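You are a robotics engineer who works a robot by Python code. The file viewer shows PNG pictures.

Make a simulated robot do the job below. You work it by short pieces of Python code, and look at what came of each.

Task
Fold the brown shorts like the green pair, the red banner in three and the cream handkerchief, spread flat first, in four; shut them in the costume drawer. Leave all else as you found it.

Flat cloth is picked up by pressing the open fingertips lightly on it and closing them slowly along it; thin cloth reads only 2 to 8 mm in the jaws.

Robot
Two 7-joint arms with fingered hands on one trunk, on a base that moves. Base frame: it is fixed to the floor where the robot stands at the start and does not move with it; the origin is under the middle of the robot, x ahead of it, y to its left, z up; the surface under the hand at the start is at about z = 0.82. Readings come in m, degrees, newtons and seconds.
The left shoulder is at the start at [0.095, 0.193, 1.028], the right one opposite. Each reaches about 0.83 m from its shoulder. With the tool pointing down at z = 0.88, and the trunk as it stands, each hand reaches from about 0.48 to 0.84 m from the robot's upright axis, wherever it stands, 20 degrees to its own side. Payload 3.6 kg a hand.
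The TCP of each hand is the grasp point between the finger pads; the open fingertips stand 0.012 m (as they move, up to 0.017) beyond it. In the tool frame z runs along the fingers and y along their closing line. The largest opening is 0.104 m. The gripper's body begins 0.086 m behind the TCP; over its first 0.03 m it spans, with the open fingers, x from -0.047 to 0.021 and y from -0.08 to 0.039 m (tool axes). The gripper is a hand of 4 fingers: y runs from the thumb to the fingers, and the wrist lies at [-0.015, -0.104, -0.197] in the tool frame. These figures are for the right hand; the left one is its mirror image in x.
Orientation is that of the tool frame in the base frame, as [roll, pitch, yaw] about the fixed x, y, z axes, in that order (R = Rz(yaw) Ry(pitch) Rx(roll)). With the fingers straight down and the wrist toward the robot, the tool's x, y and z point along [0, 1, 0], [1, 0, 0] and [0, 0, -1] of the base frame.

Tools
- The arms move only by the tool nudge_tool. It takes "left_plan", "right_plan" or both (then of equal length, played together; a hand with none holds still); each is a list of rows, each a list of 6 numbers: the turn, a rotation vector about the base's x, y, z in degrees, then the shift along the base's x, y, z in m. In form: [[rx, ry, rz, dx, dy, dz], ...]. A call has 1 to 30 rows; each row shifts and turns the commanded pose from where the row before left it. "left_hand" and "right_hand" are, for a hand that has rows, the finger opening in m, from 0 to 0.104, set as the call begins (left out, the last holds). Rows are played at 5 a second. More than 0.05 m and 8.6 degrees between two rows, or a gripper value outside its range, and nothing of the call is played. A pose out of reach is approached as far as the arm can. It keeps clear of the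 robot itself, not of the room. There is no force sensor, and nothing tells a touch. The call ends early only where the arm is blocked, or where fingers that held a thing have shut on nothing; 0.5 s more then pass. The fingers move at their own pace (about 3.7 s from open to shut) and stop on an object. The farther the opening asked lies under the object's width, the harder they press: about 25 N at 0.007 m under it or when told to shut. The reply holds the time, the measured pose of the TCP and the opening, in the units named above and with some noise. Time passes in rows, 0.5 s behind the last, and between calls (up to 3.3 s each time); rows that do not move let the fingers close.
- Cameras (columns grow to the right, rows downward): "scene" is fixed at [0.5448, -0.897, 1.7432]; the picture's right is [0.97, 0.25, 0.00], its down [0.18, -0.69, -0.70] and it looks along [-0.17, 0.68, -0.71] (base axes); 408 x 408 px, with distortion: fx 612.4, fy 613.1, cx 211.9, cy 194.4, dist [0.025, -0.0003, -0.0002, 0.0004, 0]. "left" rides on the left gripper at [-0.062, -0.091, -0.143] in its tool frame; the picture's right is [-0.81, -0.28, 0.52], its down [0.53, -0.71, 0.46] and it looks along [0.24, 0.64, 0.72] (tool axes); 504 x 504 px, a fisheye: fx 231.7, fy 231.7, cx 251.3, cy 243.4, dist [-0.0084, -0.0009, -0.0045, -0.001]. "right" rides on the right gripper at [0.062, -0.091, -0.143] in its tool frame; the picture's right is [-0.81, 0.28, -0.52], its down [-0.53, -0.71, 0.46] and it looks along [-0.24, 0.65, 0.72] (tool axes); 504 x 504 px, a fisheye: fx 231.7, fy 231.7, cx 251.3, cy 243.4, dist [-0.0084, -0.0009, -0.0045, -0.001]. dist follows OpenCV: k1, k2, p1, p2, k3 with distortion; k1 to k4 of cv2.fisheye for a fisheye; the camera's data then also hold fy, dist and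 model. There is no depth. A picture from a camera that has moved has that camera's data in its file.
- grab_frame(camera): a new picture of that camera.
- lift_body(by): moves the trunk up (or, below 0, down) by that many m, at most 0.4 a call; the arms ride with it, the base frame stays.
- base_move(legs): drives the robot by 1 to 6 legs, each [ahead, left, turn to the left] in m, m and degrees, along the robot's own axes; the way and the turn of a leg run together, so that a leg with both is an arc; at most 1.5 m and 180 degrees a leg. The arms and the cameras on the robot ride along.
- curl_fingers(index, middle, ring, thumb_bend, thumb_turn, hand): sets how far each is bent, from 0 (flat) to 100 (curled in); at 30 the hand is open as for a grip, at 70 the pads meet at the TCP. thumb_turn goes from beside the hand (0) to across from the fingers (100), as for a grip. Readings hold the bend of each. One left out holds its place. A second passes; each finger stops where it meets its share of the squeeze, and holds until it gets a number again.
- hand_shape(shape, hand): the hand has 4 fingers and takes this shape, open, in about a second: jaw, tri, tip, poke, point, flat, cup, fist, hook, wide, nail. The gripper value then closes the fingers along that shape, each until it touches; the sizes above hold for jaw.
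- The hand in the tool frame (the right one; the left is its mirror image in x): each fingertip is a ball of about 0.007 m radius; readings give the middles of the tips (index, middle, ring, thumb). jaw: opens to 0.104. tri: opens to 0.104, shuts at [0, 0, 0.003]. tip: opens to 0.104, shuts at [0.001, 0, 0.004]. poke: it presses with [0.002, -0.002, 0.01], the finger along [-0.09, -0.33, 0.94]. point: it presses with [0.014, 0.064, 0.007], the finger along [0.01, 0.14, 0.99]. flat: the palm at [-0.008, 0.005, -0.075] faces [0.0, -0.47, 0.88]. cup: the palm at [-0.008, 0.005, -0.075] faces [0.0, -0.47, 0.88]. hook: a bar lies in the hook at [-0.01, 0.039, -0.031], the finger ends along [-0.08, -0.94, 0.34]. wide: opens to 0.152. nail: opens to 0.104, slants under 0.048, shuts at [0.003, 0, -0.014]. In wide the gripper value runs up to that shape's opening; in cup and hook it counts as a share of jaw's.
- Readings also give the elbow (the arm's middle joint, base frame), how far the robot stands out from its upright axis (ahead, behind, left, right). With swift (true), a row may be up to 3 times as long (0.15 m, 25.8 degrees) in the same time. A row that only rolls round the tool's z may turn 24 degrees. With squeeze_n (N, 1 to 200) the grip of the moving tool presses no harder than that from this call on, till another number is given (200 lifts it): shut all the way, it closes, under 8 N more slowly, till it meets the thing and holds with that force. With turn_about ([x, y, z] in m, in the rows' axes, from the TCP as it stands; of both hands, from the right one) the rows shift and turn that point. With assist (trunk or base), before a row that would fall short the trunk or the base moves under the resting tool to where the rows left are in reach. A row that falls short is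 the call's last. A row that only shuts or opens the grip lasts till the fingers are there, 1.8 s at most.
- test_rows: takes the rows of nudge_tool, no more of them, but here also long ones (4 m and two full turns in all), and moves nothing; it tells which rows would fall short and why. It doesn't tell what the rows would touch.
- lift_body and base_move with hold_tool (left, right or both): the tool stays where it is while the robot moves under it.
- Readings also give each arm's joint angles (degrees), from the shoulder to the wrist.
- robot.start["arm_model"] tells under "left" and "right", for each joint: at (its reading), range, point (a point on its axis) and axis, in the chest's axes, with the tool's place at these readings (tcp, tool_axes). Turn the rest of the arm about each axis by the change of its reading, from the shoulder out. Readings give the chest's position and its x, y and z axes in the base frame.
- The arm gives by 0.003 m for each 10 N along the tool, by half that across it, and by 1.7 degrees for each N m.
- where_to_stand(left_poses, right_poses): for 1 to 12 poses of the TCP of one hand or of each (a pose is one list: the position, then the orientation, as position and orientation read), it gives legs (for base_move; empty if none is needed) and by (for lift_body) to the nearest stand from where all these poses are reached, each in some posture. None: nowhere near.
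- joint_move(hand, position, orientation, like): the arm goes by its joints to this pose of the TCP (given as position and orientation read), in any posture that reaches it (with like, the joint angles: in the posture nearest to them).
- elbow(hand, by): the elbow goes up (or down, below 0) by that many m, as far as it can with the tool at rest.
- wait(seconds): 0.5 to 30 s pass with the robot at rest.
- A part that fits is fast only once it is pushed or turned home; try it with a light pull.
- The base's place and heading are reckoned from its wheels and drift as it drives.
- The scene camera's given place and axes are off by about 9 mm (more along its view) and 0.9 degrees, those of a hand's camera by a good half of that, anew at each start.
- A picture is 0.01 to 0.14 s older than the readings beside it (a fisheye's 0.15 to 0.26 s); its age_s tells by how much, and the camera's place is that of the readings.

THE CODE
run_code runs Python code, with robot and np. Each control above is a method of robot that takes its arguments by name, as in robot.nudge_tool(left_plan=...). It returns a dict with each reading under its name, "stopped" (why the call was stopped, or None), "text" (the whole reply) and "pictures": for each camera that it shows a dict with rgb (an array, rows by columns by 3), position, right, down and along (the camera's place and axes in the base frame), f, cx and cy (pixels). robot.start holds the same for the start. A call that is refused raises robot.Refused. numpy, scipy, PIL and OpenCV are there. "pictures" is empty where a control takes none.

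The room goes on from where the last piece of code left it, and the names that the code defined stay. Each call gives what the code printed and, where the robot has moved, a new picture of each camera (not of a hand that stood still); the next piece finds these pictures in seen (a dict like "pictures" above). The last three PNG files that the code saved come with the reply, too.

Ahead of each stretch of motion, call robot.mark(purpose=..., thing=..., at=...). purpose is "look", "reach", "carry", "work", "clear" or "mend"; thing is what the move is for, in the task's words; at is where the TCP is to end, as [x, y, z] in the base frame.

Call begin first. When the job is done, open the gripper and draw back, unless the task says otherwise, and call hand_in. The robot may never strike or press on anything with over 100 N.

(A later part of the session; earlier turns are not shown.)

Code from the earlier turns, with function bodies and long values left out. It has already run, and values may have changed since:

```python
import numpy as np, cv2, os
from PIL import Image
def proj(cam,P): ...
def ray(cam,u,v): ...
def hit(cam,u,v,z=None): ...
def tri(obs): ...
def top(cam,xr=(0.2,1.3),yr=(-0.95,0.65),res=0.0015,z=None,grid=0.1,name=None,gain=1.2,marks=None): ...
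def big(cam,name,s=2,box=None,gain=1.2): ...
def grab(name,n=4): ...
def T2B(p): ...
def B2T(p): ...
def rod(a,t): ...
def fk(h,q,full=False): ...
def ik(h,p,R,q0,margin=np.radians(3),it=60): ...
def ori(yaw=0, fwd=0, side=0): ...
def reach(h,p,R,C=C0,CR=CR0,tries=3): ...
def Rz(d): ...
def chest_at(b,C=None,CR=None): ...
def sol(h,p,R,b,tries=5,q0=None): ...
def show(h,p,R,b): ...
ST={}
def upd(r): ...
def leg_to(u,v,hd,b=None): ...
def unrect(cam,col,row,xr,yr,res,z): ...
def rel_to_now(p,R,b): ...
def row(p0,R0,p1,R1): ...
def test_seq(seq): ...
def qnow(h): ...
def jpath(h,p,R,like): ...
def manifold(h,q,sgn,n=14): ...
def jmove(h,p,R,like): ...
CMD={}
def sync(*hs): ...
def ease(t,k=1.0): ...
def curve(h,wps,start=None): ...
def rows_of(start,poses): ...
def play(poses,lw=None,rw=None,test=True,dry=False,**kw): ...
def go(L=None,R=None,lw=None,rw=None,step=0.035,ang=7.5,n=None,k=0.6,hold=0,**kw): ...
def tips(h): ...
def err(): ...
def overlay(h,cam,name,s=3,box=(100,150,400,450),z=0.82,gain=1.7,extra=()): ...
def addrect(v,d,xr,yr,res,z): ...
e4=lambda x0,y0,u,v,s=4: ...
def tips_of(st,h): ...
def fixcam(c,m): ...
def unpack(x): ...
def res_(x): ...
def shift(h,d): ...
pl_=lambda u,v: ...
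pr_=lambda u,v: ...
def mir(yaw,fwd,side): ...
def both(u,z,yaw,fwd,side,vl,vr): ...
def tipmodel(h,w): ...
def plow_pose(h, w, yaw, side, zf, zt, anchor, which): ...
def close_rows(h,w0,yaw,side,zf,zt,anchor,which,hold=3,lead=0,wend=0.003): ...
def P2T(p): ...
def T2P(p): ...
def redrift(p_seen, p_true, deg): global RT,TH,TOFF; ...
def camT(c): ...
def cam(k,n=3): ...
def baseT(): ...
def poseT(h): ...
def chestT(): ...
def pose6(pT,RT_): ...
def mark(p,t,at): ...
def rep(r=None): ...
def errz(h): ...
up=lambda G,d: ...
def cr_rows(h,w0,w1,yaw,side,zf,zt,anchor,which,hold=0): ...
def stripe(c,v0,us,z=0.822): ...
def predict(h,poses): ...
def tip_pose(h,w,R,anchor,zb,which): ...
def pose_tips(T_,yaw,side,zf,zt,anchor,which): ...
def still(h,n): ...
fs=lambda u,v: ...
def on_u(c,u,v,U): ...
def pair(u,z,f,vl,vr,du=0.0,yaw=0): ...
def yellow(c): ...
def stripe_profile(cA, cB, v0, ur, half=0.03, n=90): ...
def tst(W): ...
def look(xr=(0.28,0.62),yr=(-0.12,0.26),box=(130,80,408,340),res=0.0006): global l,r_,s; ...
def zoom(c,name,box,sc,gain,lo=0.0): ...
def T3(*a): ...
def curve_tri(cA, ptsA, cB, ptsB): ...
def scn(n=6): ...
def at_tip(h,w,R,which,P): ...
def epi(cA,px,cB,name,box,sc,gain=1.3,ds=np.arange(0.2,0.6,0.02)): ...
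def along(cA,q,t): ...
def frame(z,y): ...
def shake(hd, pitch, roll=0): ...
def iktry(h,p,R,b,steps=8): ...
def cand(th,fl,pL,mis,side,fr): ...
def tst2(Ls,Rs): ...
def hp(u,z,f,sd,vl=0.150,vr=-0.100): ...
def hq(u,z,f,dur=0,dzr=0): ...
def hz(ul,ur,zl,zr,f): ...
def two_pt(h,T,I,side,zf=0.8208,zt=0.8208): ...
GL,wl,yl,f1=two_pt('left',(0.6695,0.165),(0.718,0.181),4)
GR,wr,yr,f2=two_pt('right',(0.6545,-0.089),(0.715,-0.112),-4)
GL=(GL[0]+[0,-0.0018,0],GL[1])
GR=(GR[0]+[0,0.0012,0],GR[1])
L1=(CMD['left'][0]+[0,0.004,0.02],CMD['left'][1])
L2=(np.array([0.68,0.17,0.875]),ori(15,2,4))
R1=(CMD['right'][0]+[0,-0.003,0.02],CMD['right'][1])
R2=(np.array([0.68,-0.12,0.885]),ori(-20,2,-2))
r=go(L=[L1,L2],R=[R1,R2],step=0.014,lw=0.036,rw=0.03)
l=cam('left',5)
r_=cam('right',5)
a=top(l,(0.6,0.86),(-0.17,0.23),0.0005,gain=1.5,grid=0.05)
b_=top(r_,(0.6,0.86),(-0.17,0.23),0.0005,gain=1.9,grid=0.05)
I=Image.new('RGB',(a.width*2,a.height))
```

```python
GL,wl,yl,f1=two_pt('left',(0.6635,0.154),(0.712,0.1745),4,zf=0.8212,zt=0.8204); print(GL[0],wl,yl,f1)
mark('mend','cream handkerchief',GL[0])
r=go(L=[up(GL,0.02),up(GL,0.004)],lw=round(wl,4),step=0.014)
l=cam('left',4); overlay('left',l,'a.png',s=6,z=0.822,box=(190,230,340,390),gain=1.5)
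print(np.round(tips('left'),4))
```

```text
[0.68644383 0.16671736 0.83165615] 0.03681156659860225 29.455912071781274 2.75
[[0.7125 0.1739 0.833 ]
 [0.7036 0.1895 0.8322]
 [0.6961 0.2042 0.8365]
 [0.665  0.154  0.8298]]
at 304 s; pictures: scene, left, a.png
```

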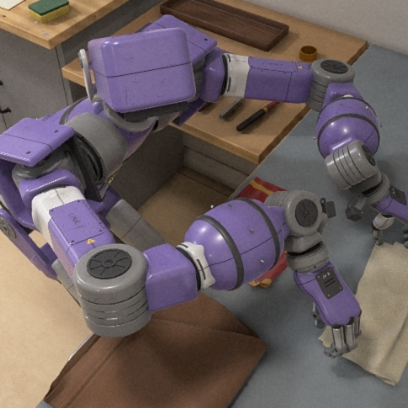

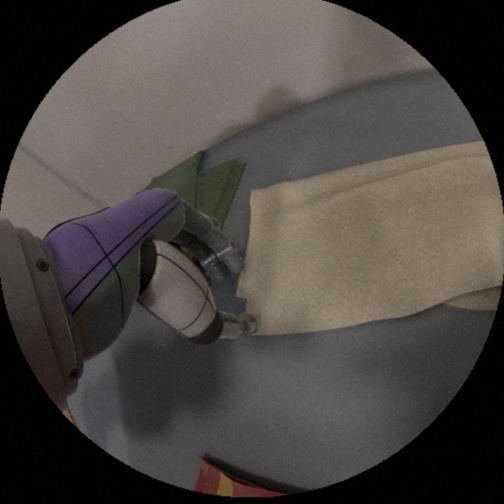

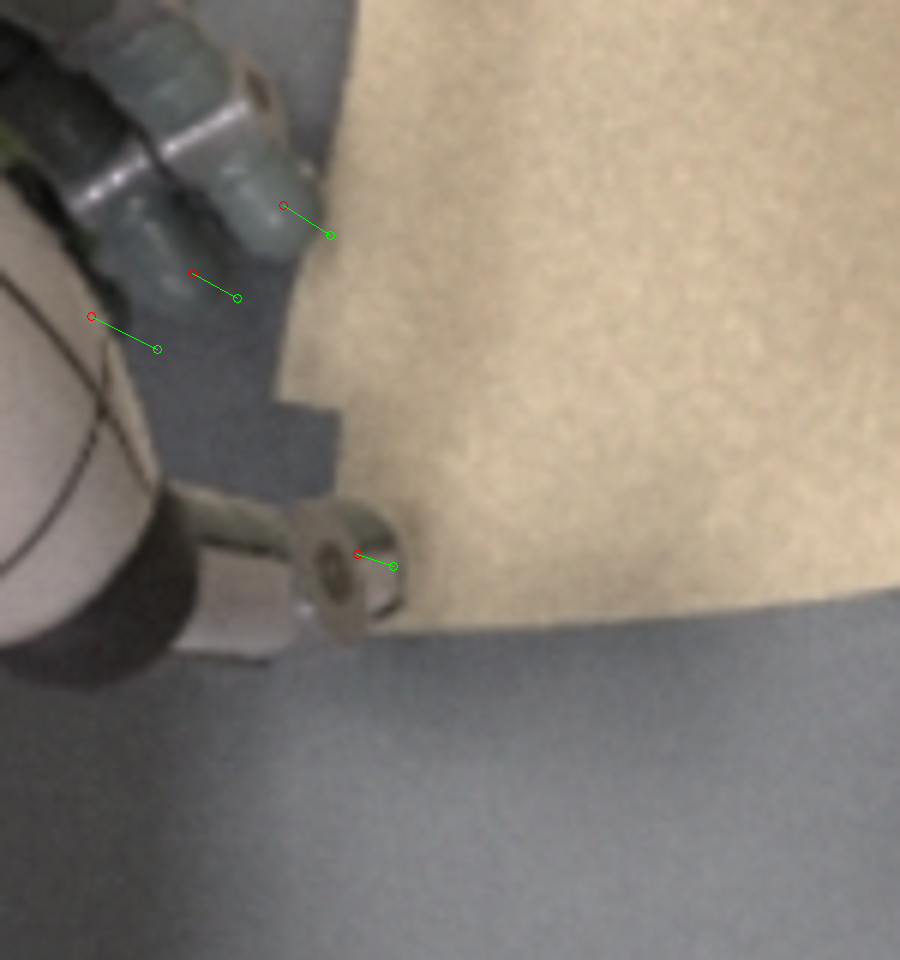

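```python
GL,wl,yl,f1=two_pt('left',(0.6625,0.1525),(0.711,0.173),4,zf=0.8206,zt=0.8206)
r=play({'left':[up(GL,0.002),up(GL,0.0005),GL]}); print(errz('left'),np.round(tips('left')[:,2],4))
r=play({'left':still('left',5)},lw=0.0125); print(errz('left'),ST['left_width'])
l=cam('left',4); overlay('left',l,'a.png',s=6,z=None,box=(190,230,340,390),gain=1.5)
top(l,(0.6,0.86),(-0.1,0.23),0.0005,gain=1.5,grid=0.05,name='t2.png')
```

```text
0.0016875823692380498 [0.8312 0.8304 0.8346 0.8294]
STOPPED stopped in row 5 (left hand): the held thing left the tool; the commanded pose is now the measured one
time_s: 306.9
left_position: [0.7008, -0.0969, 0.8335]
left_orientation: [177.8, -3.7, 98.0]
left_width: 0.0138
left_shape: jaw
left_bend: [62.0, 65.0, 65.0, 65.0, 100.0]
left_fingertips: [[-0.007, 0.0175, 0.0043], [0.0116, 0.0131, 0.0036], [0.0281, 0.014, 0.0007], [-0.0003, -0.0156, 0.002]]
left_joint angles: [115.9, 39.9, -76.6, 104.8, 44.0, -101.3, 84.7]
left_elbow: [0.536, 0.172, 0.988]
right_position: [0.5916, -0.3602, 0.8849]
right_orientation: [178.1, 2.1, 48.5]
right_width: 0.0307
right_shape: jaw
right_bend: [58.0, 59.0, 58.0, 58.0, 100.0]
right_fingertips: [[0.0059, 0.022, 0.004], [-
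0.001987582369238017 0.0138
at 307 s; pictures: scene, left, a.png, t2.png
```

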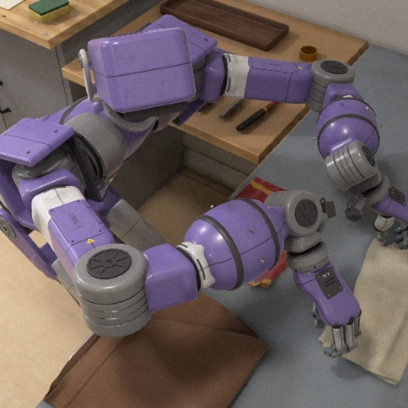

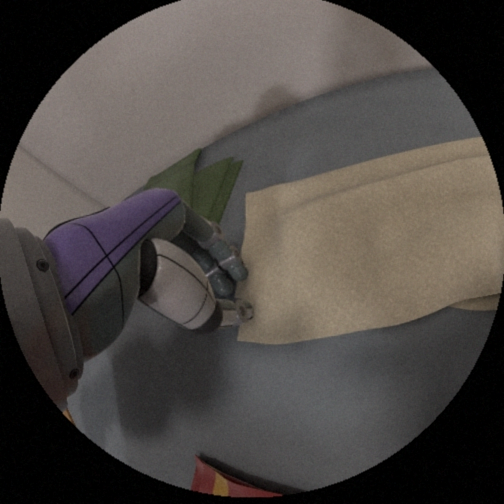

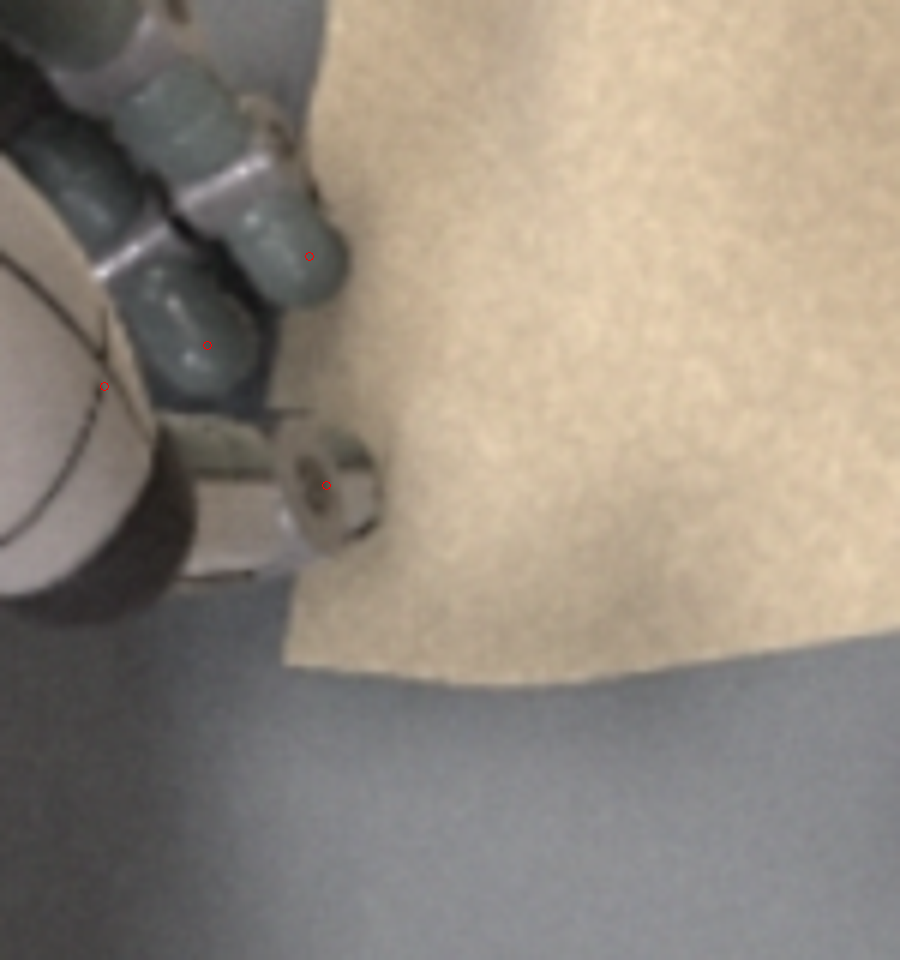

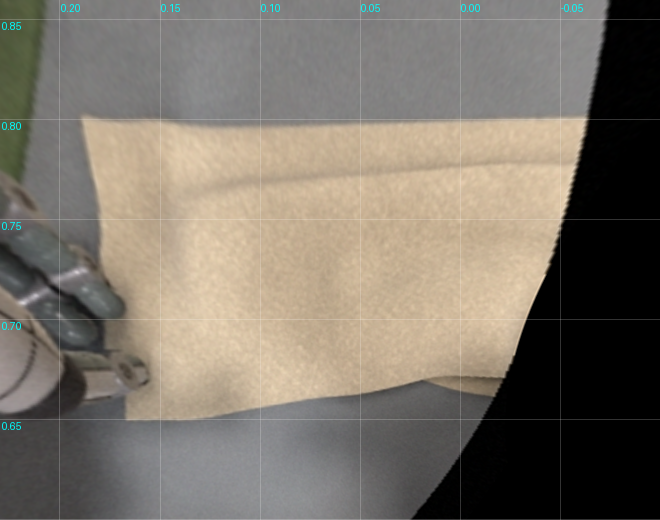

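```python
sync('left')
w=0.030; R=None
Tm=tipmodel('left',w); best=None
for f in np.arange(-10,10,0.25):
    Rr_=ori(3,f,-10); Q=Tm@Rr_.T; e=abs(Q[3,2]-Q[1,2])
    if best is None or e<best[0]: best=(e,Rr_,Q,f)
_,R,Q,f=best
p=np.array([0.656-Q[3,0],0.1622-Q[3,1],0.8207+0.007-Q[3,2]]); GL=(p,R); print(f,np.round(p+Q,4))
r=go(L=[(CMD['left'][0]+[0,0,0.008],CMD['left'][1]),up(GL,0.009),up(GL,0.004)],lw=w,step=0.006,ang=6)
l=cam('left',4); overlay('left',l,'a.png',s=6,z=0.822,box=(190,230,340,390),gain=1.5)
print(np.round(tips('left'),4))
```

```text
4.0 [[0.7017 0.1585 0.8306]
 [0.7007 0.1752 0.8278]
 [0.7005 0.1919 0.8291]
 [0.656  0.1622 0.8277]]
[[0.7014 0.1584 0.8349]
 [0.7008 0.1745 0.8313]
 [0.7001 0.1918 0.8321]
 [0.6562 0.162  0.8306]]
at 311 s; pictures: scene, left, a.png
```

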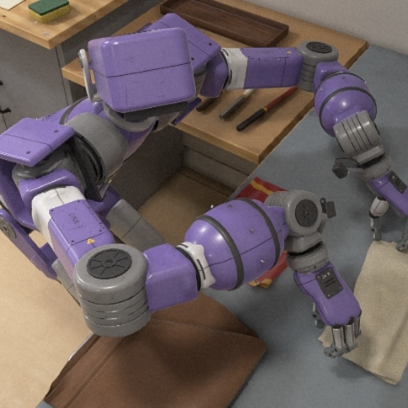

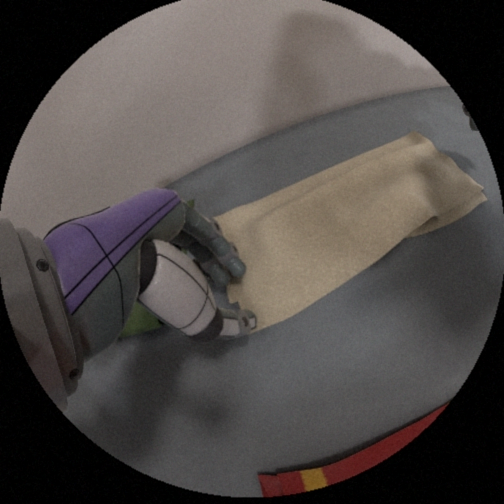

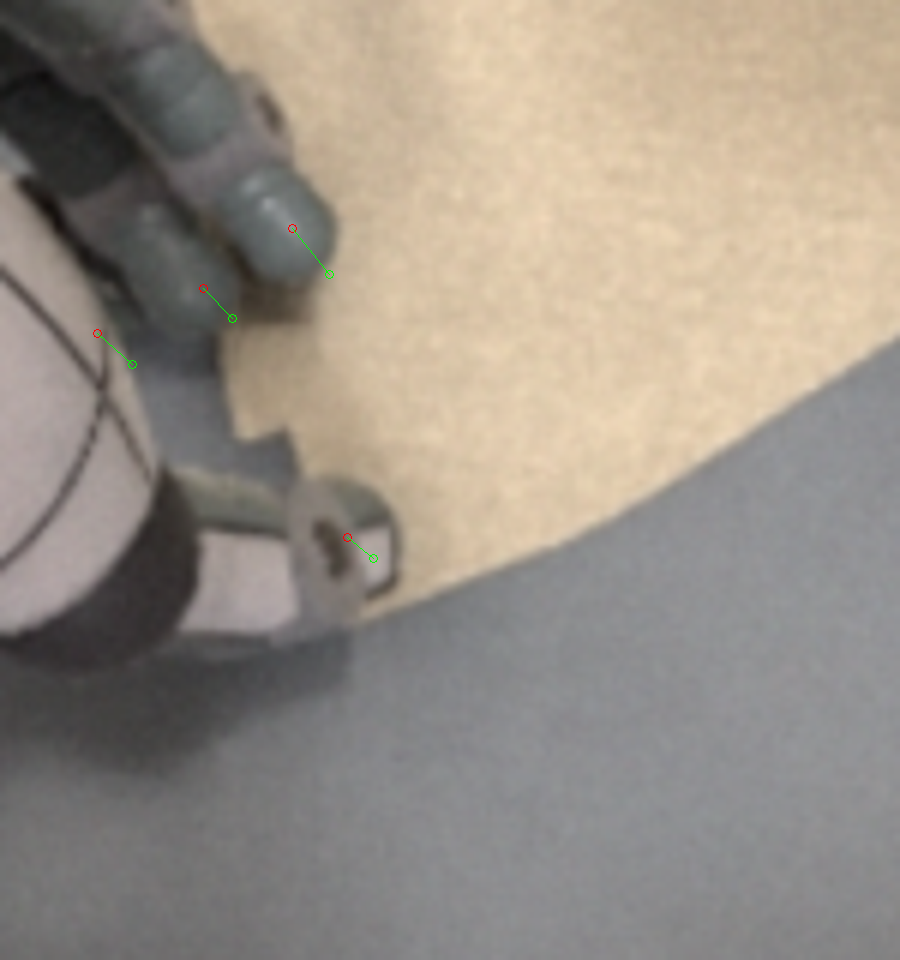

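```python
for q in((238,440),(288,432),(218,340),(365,622)): print(np.round(hit(l,190+q[0]/6-0.5,230+q[1]/6-0.5,0.822),4))
GL=(GL[0]+[-0.001,-0.0012,0],GL[1])
r=play({'left':[up(GL,0.002),up(GL,0.0005),GL]}); print(errz('left'),np.round(tips('left')[:,2],4))
r=play({'left':still('left',5)},lw=0.008); print(errz('left'),ST['left_width'])
l=cam('left',4); overlay('left',l,'a.png',s=6,z=None,box=(190,230,340,390),gain=1.5)
top(l,(0.6,0.86),(-0.15,0.23),0.0005,gain=1.5,grid=0.05,name='t2.png')
```

```text
[0.6807 0.1772 0.822 ]
[0.679  0.1697 0.822 ]
[0.6982 0.1774 0.822 ]
[0.6482 0.1651 0.822 ]
0.0018483746714186289 [0.8332 0.8296 0.8305 0.8289]
0.000948374671418728 0.0045
at 314 s; pictures: scene, left, a.png, t2.png
```

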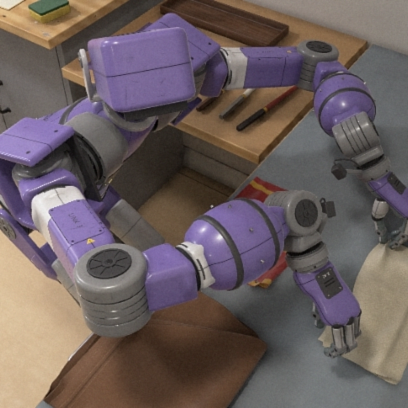

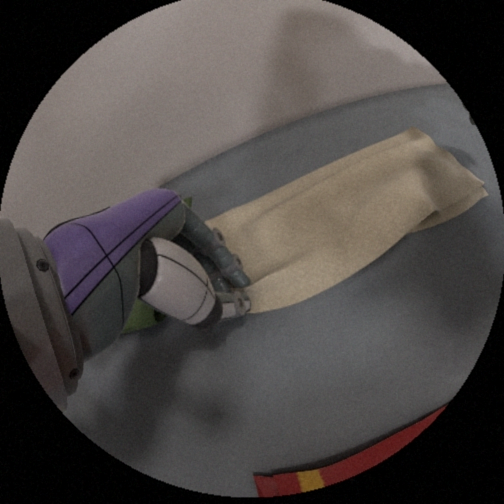

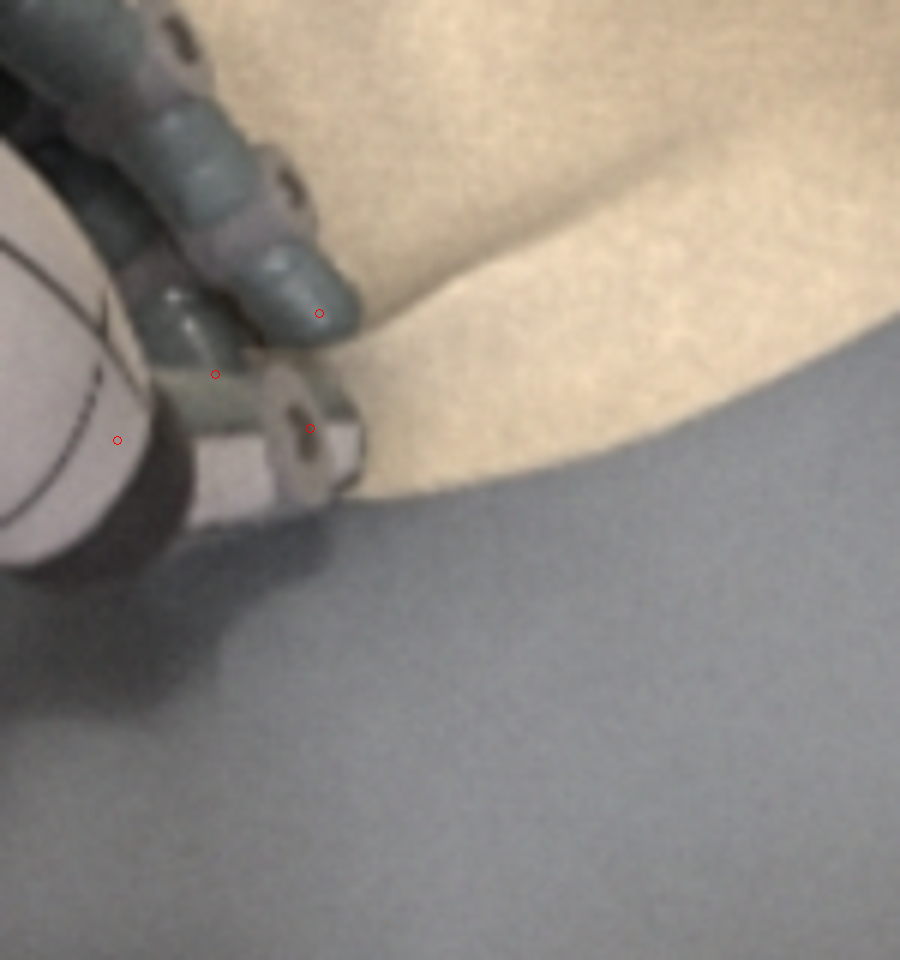

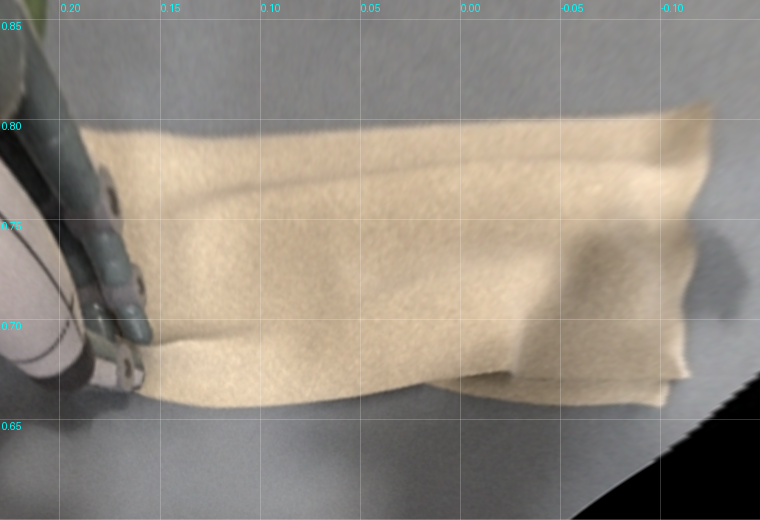

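```python
sync('left')
w=0.066
pl,Rl,f1=plow_pose('left',w,-90,0,0.8211,0.8216,(0.725,0.033+0.0405),3); GL=(pl,Rl); print(pl,f1,predict('left',[up(GL,0.05),GL]))
Rp=(np.array([0.62,-0.22,0.93]),ori(0,10,0))
L1=(CMD['left'][0]+[0,0,0.02],CMD['left'][1]); L2=(np.array([0.70,0.12,0.885]),ori(-40,1,-3))
print(tst2([L1,L2,up(GL,0.05),GL],[Rp]*4))
mark('reach','cream handkerchief',pl)
r=play({'left':[(CMD['left'][0]+[0,0,0.003],CMD['left'][1]),(CMD['left'][0]+[0,0,0.008],CMD['left'][1])]},lw=0.02)
r=go(L=[L1,L2,up(GL,0.05)],R=[Rp],lw=w,step=0.025)
if r is not None:
    rep(r); look(xr=(0.6,0.86),yr=(-0.17,0.23),res=0.0005,box=(230,170,408,408))
```

```text
[0.725      0.03252774 0.83195767] 0.5 (np.float64(0.941), np.float64(0.937), array([118.,  21., -72.,  54., 107., -78., -60.]))
every row is in reach
t 319.0 base [ 0.085 -0.015 -0.4  ] chest [ 0.163 -0.016  1.04 ] bow 36.4
left [0.7241 0.0321 0.8807] z [ 0.   -0.01 -1.  ] y [-0.   -1.    0.01] w 0.0667 q [121.0, 19.6, -65.4, 53.4, 103.5, -84.6, -56.9] elb [0.48 0.26 1.01]
right [ 0.6207 -0.2205  0.9295] z [ 0.17 -0.   -0.99] y [0.99 0.   0.17] w 0.0307 q [146.7, 64.6, -96.8, 128.0, 61.2, -73.6, 67.9] elb [ 0.33 -0.48  1.08]
at 319 s; pictures: scene, right, left, s.png, lr.png, t2.png
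```

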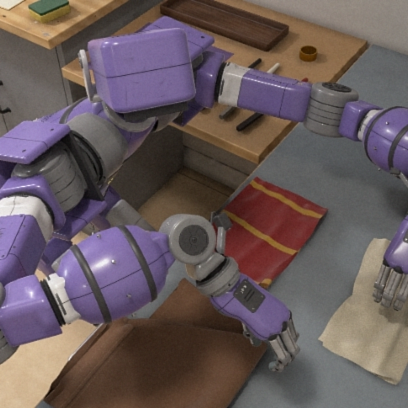

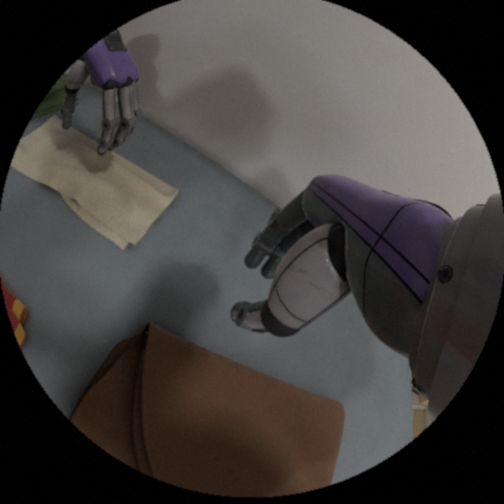

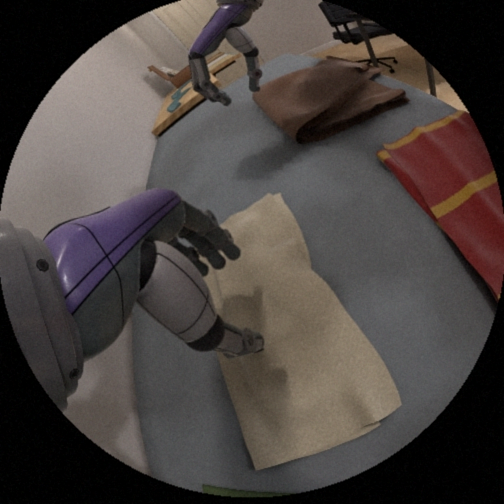

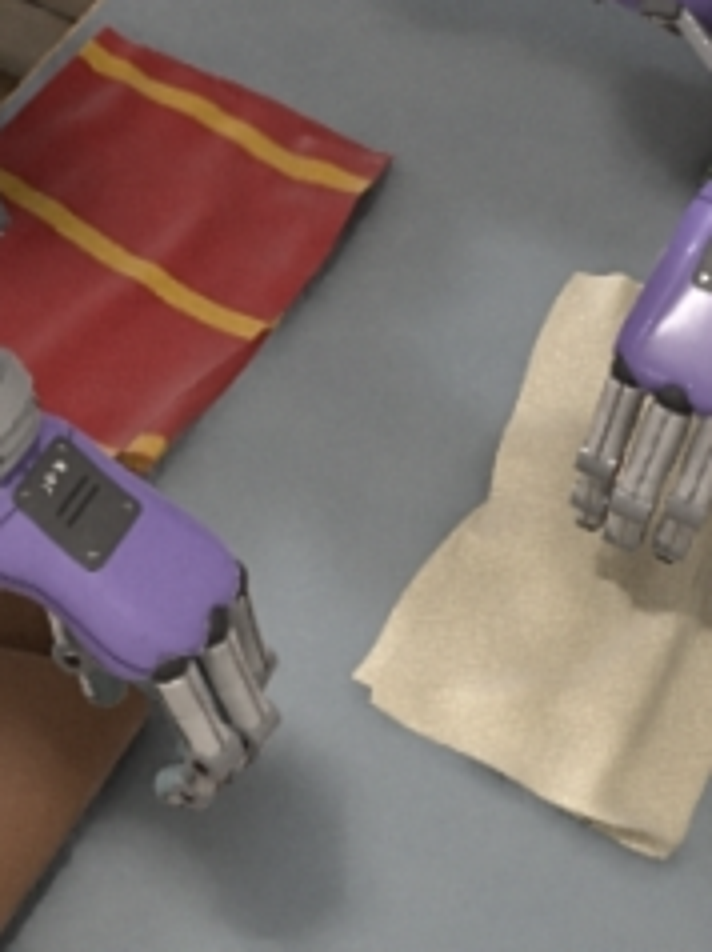

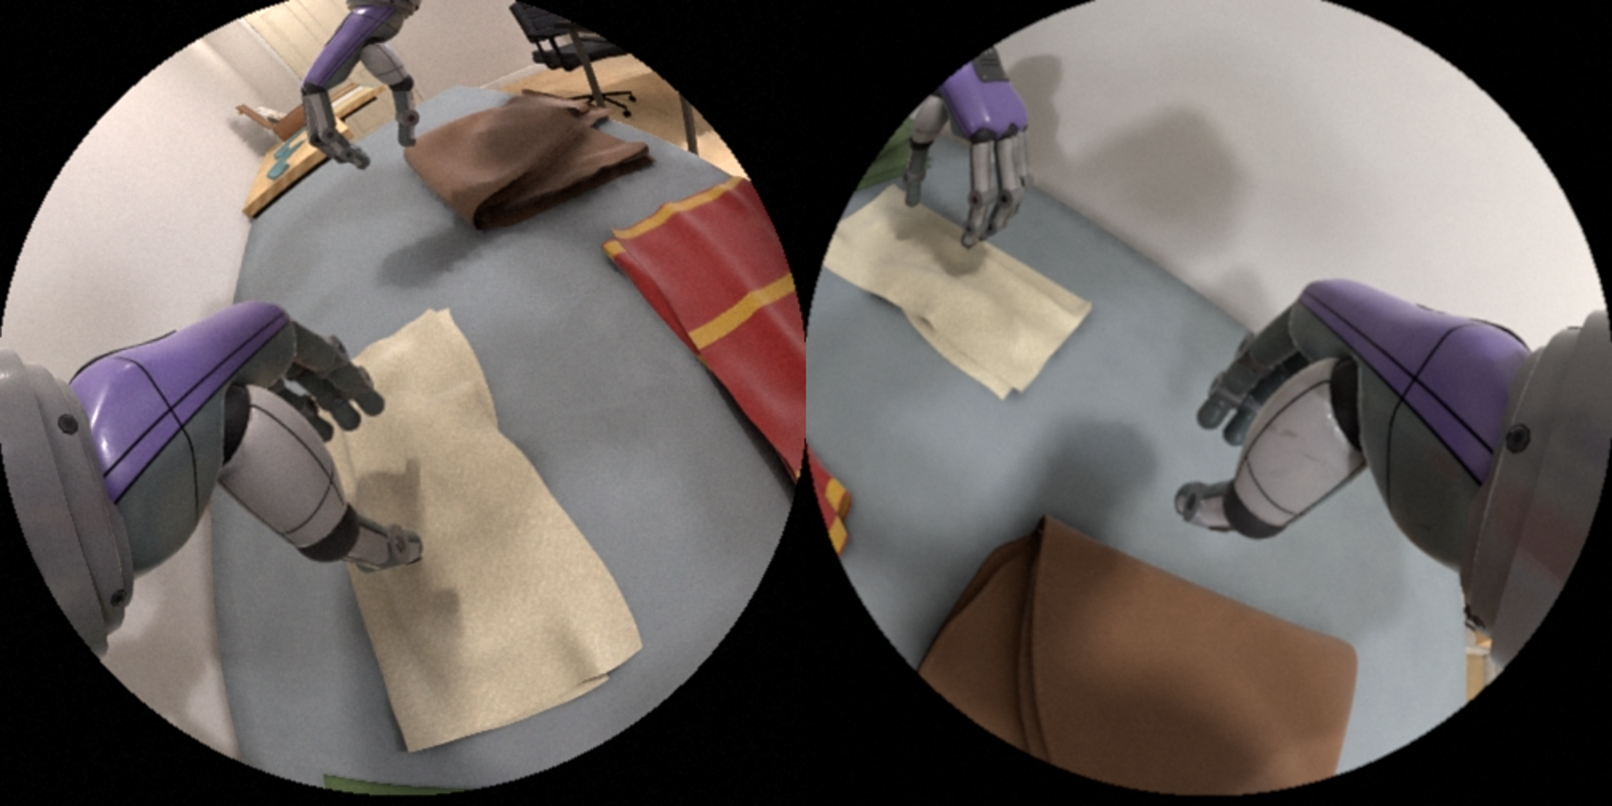

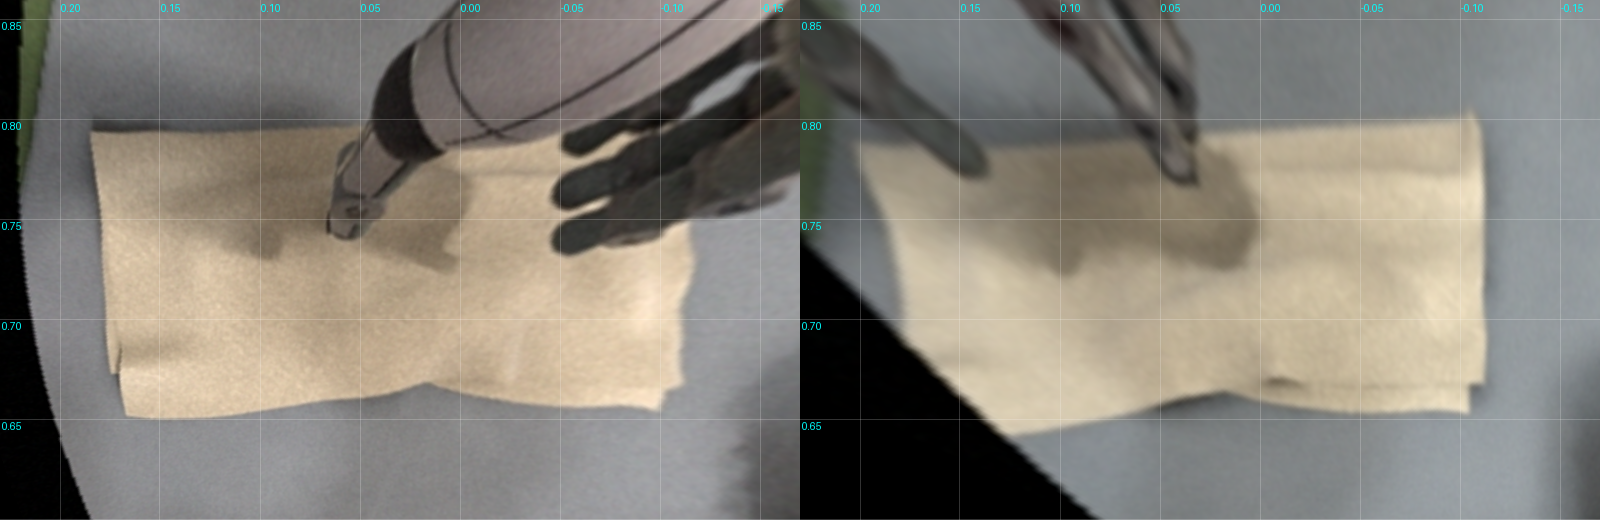

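```python
GL=(GL[0]+[0.002,0.001,0],GL[1])
r=go(L=[up(GL,0.004)],step=0.014)
r=play({'left':[up(GL,0.002),GL]}); print(errz('left'),np.round(tips('left'),4))
mark('work','cream handkerchief',GL[0])
r=play({'left':still('left',5)},lw=0.036); print(errz('left'),ST['left_width'],np.round(tips('left'),4))
l=cam('left',4); r_=cam('right',4)
a=top(l,(0.6,0.86),(-0.17,0.23),0.0005,gain=1.5,grid=0.05); b_=top(r_,(0.6,0.86),(-0.17,0.23),0.0005,gain=1.7,grid=0.05)
I=Image.new('RGB',(a.width*2,a.height)); I.paste(a,(0,0)); I.paste(b_,(a.width,0)); I.save('t2.png')
```

```text
0.0005423262753742053 [[ 0.7201 -0.0068  0.8289]
 [ 0.7373 -0.007   0.8287]
 [ 0.7543 -0.0072  0.8331]
 [ 0.7267  0.0738  0.8299]]
STOPPED stopped in row 5 (left hand): the held thing left the tool; the commanded pose is now the measured one
time_s: 323.1
left_position: [0.69, -0.2344, 0.8324]
left_orientation: [179.6, -0.2, -21.4]
left_width: 0.0331
left_shape: jaw
left_bend: [56.0, 57.0, 58.0, 58.0, 100.0]
left_fingertips: [[-0.0066, 0.0259, 0.0037], [0.0112, 0.0251, 0.004], [0.0289, 0.0229, 0.0006], [0.0002, -0.0234, 0.0023]]
left_joint angles: [116.0, 19.8, -65.3, 53.6, 101.4, -81.2, -59.6]
left_elbow: [0.543, 0.064, 0.986]
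right_position: [0.4991, -0.4314, 0.9298]
right_orientation: [170.3, 0.2, 68.7]
right_width: 0.0307
right_shape: jaw
right_bend: [58.0, 59.0, 58.0, 58.0, 100.0]
right_fingertips: [[0.0059, 0.022, 0.004], [-
0.0004423262753742163 0.0331 [[0.7196 0.0072 0.8289]
 [0.7374 0.008  0.8286]
 [0.7551 0.0102 0.8321]
 [0.7264 0.0565 0.8299]]
at 324 s; pictures: scene, left, t2.png
```

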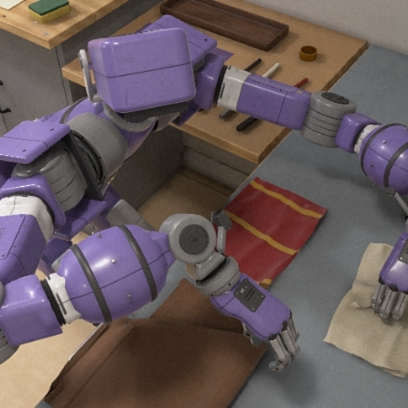

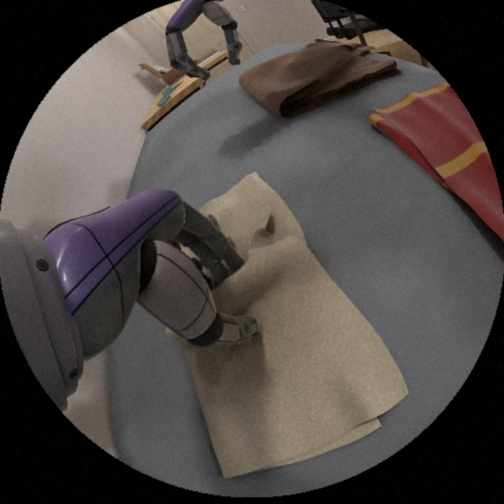

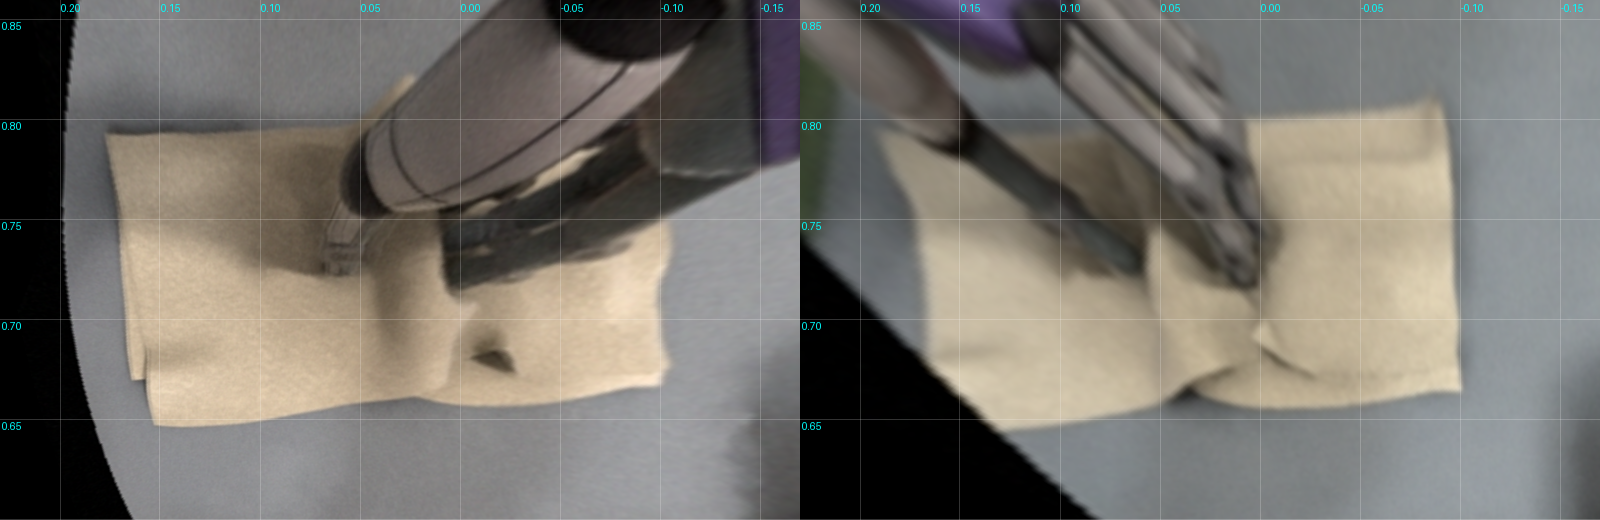

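```python
sync('left')
G=(CMD['left'][0]+[0,0,-0.0012],CMD['left'][1])
r=play({'left':[G]}); print(errz('left'))
r=play({'left':still('left',8)},lw=0.0); print(errz('left'),ST['left_width'],np.round(tips('left'),4))
look(xr=(0.6,0.86),yr=(-0.17,0.23),res=0.0005,box=(280,200,408,408))
```

```text
0.0012999999999999678
0.0020999999999999908 0.0 [[0.7199 0.0284 0.8283]
 [0.7355 0.0291 0.829 ]
 [0.7529 0.033  0.8323]
 [0.7266 0.0415 0.8301]]
at 328 s; pictures: scene, left, s.png, lr.png, t2.png
```

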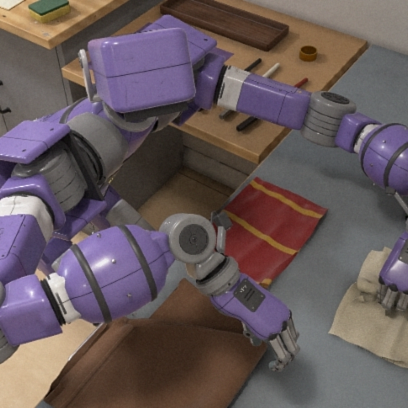

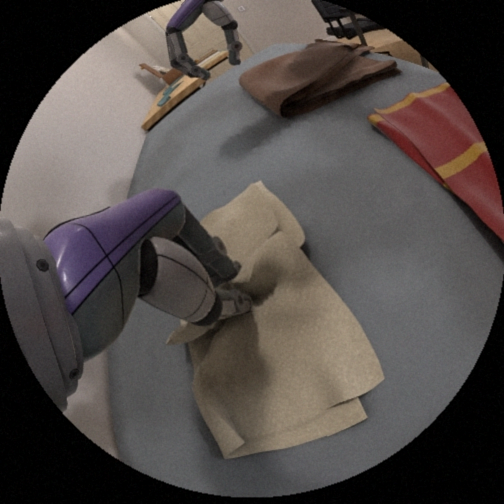

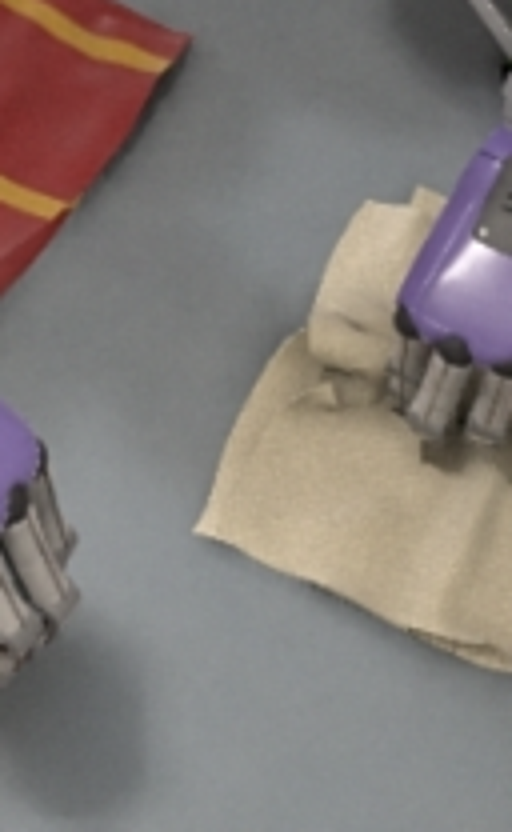

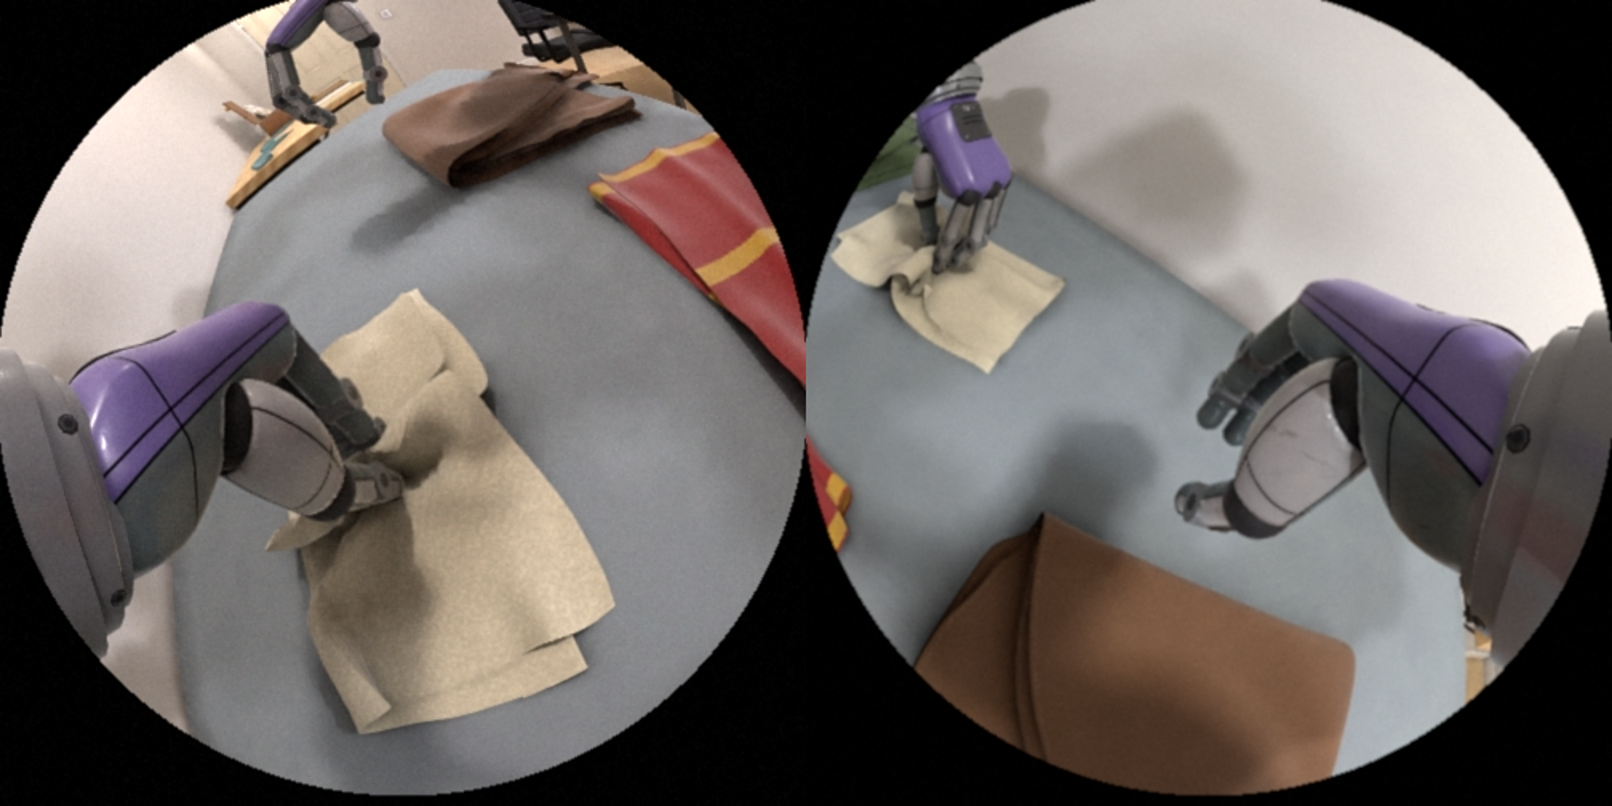

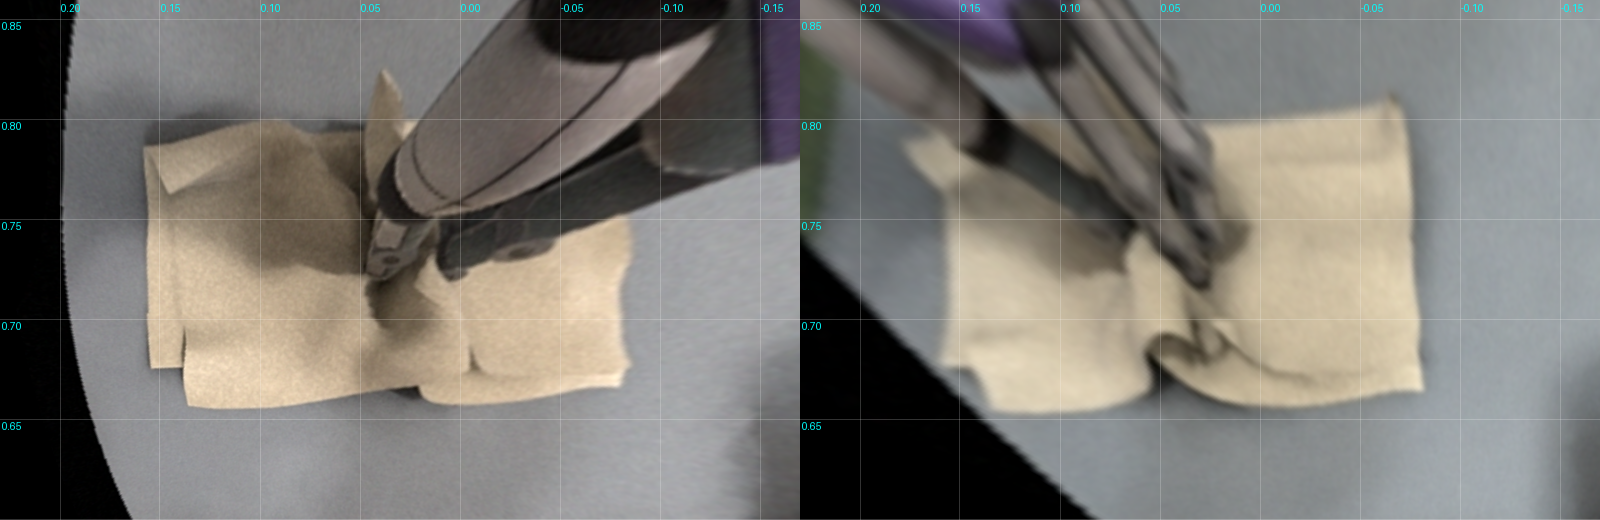

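```python
L1=(np.array([0.725,0.034,0.88]),ori(-90,1,0)); L2=(np.array([0.69,0.04,0.985]),ori(-80,4,0))
mark('work','cream handkerchief',L2[0])
r=go(L=[L1,L2],step=0.018)
rep(r); s=scn(3); l=cam('left',3); r_=cam('right',3)
zoom(s,'s.png',(300,170,408,320),7,1.3,10); zoom(l,'a.png',(150,220,400,440),4,1.5,10); zoom(r_,'b.png',(0,60,200,260),5,1.7,10)
```

```text
t 331.0 base [ 0.085 -0.015 -0.4  ] chest [ 0.164 -0.015  1.04 ] bow 36.5
left [0.6902 0.0402 0.9845] z [ 0.01 -0.07 -1.  ] y [ 0.17 -0.98  0.07] w 0.0 q [126.7, 28.1, -60.3, 70.1, 104.5, -84.9, -35.1] elb [0.47 0.3  1.04]
right [ 0.6206 -0.22    0.9296] z [ 0.17 -0.   -0.99] y [0.99 0.   0.17] w 0.0307 q [146.8, 64.6, -96.7, 128.0, 61.4, -73.7, 67.9] elb [ 0.33 -0.48  1.08]
at 332 s; pictures: scene, left, s.png, a.png, b.png
```

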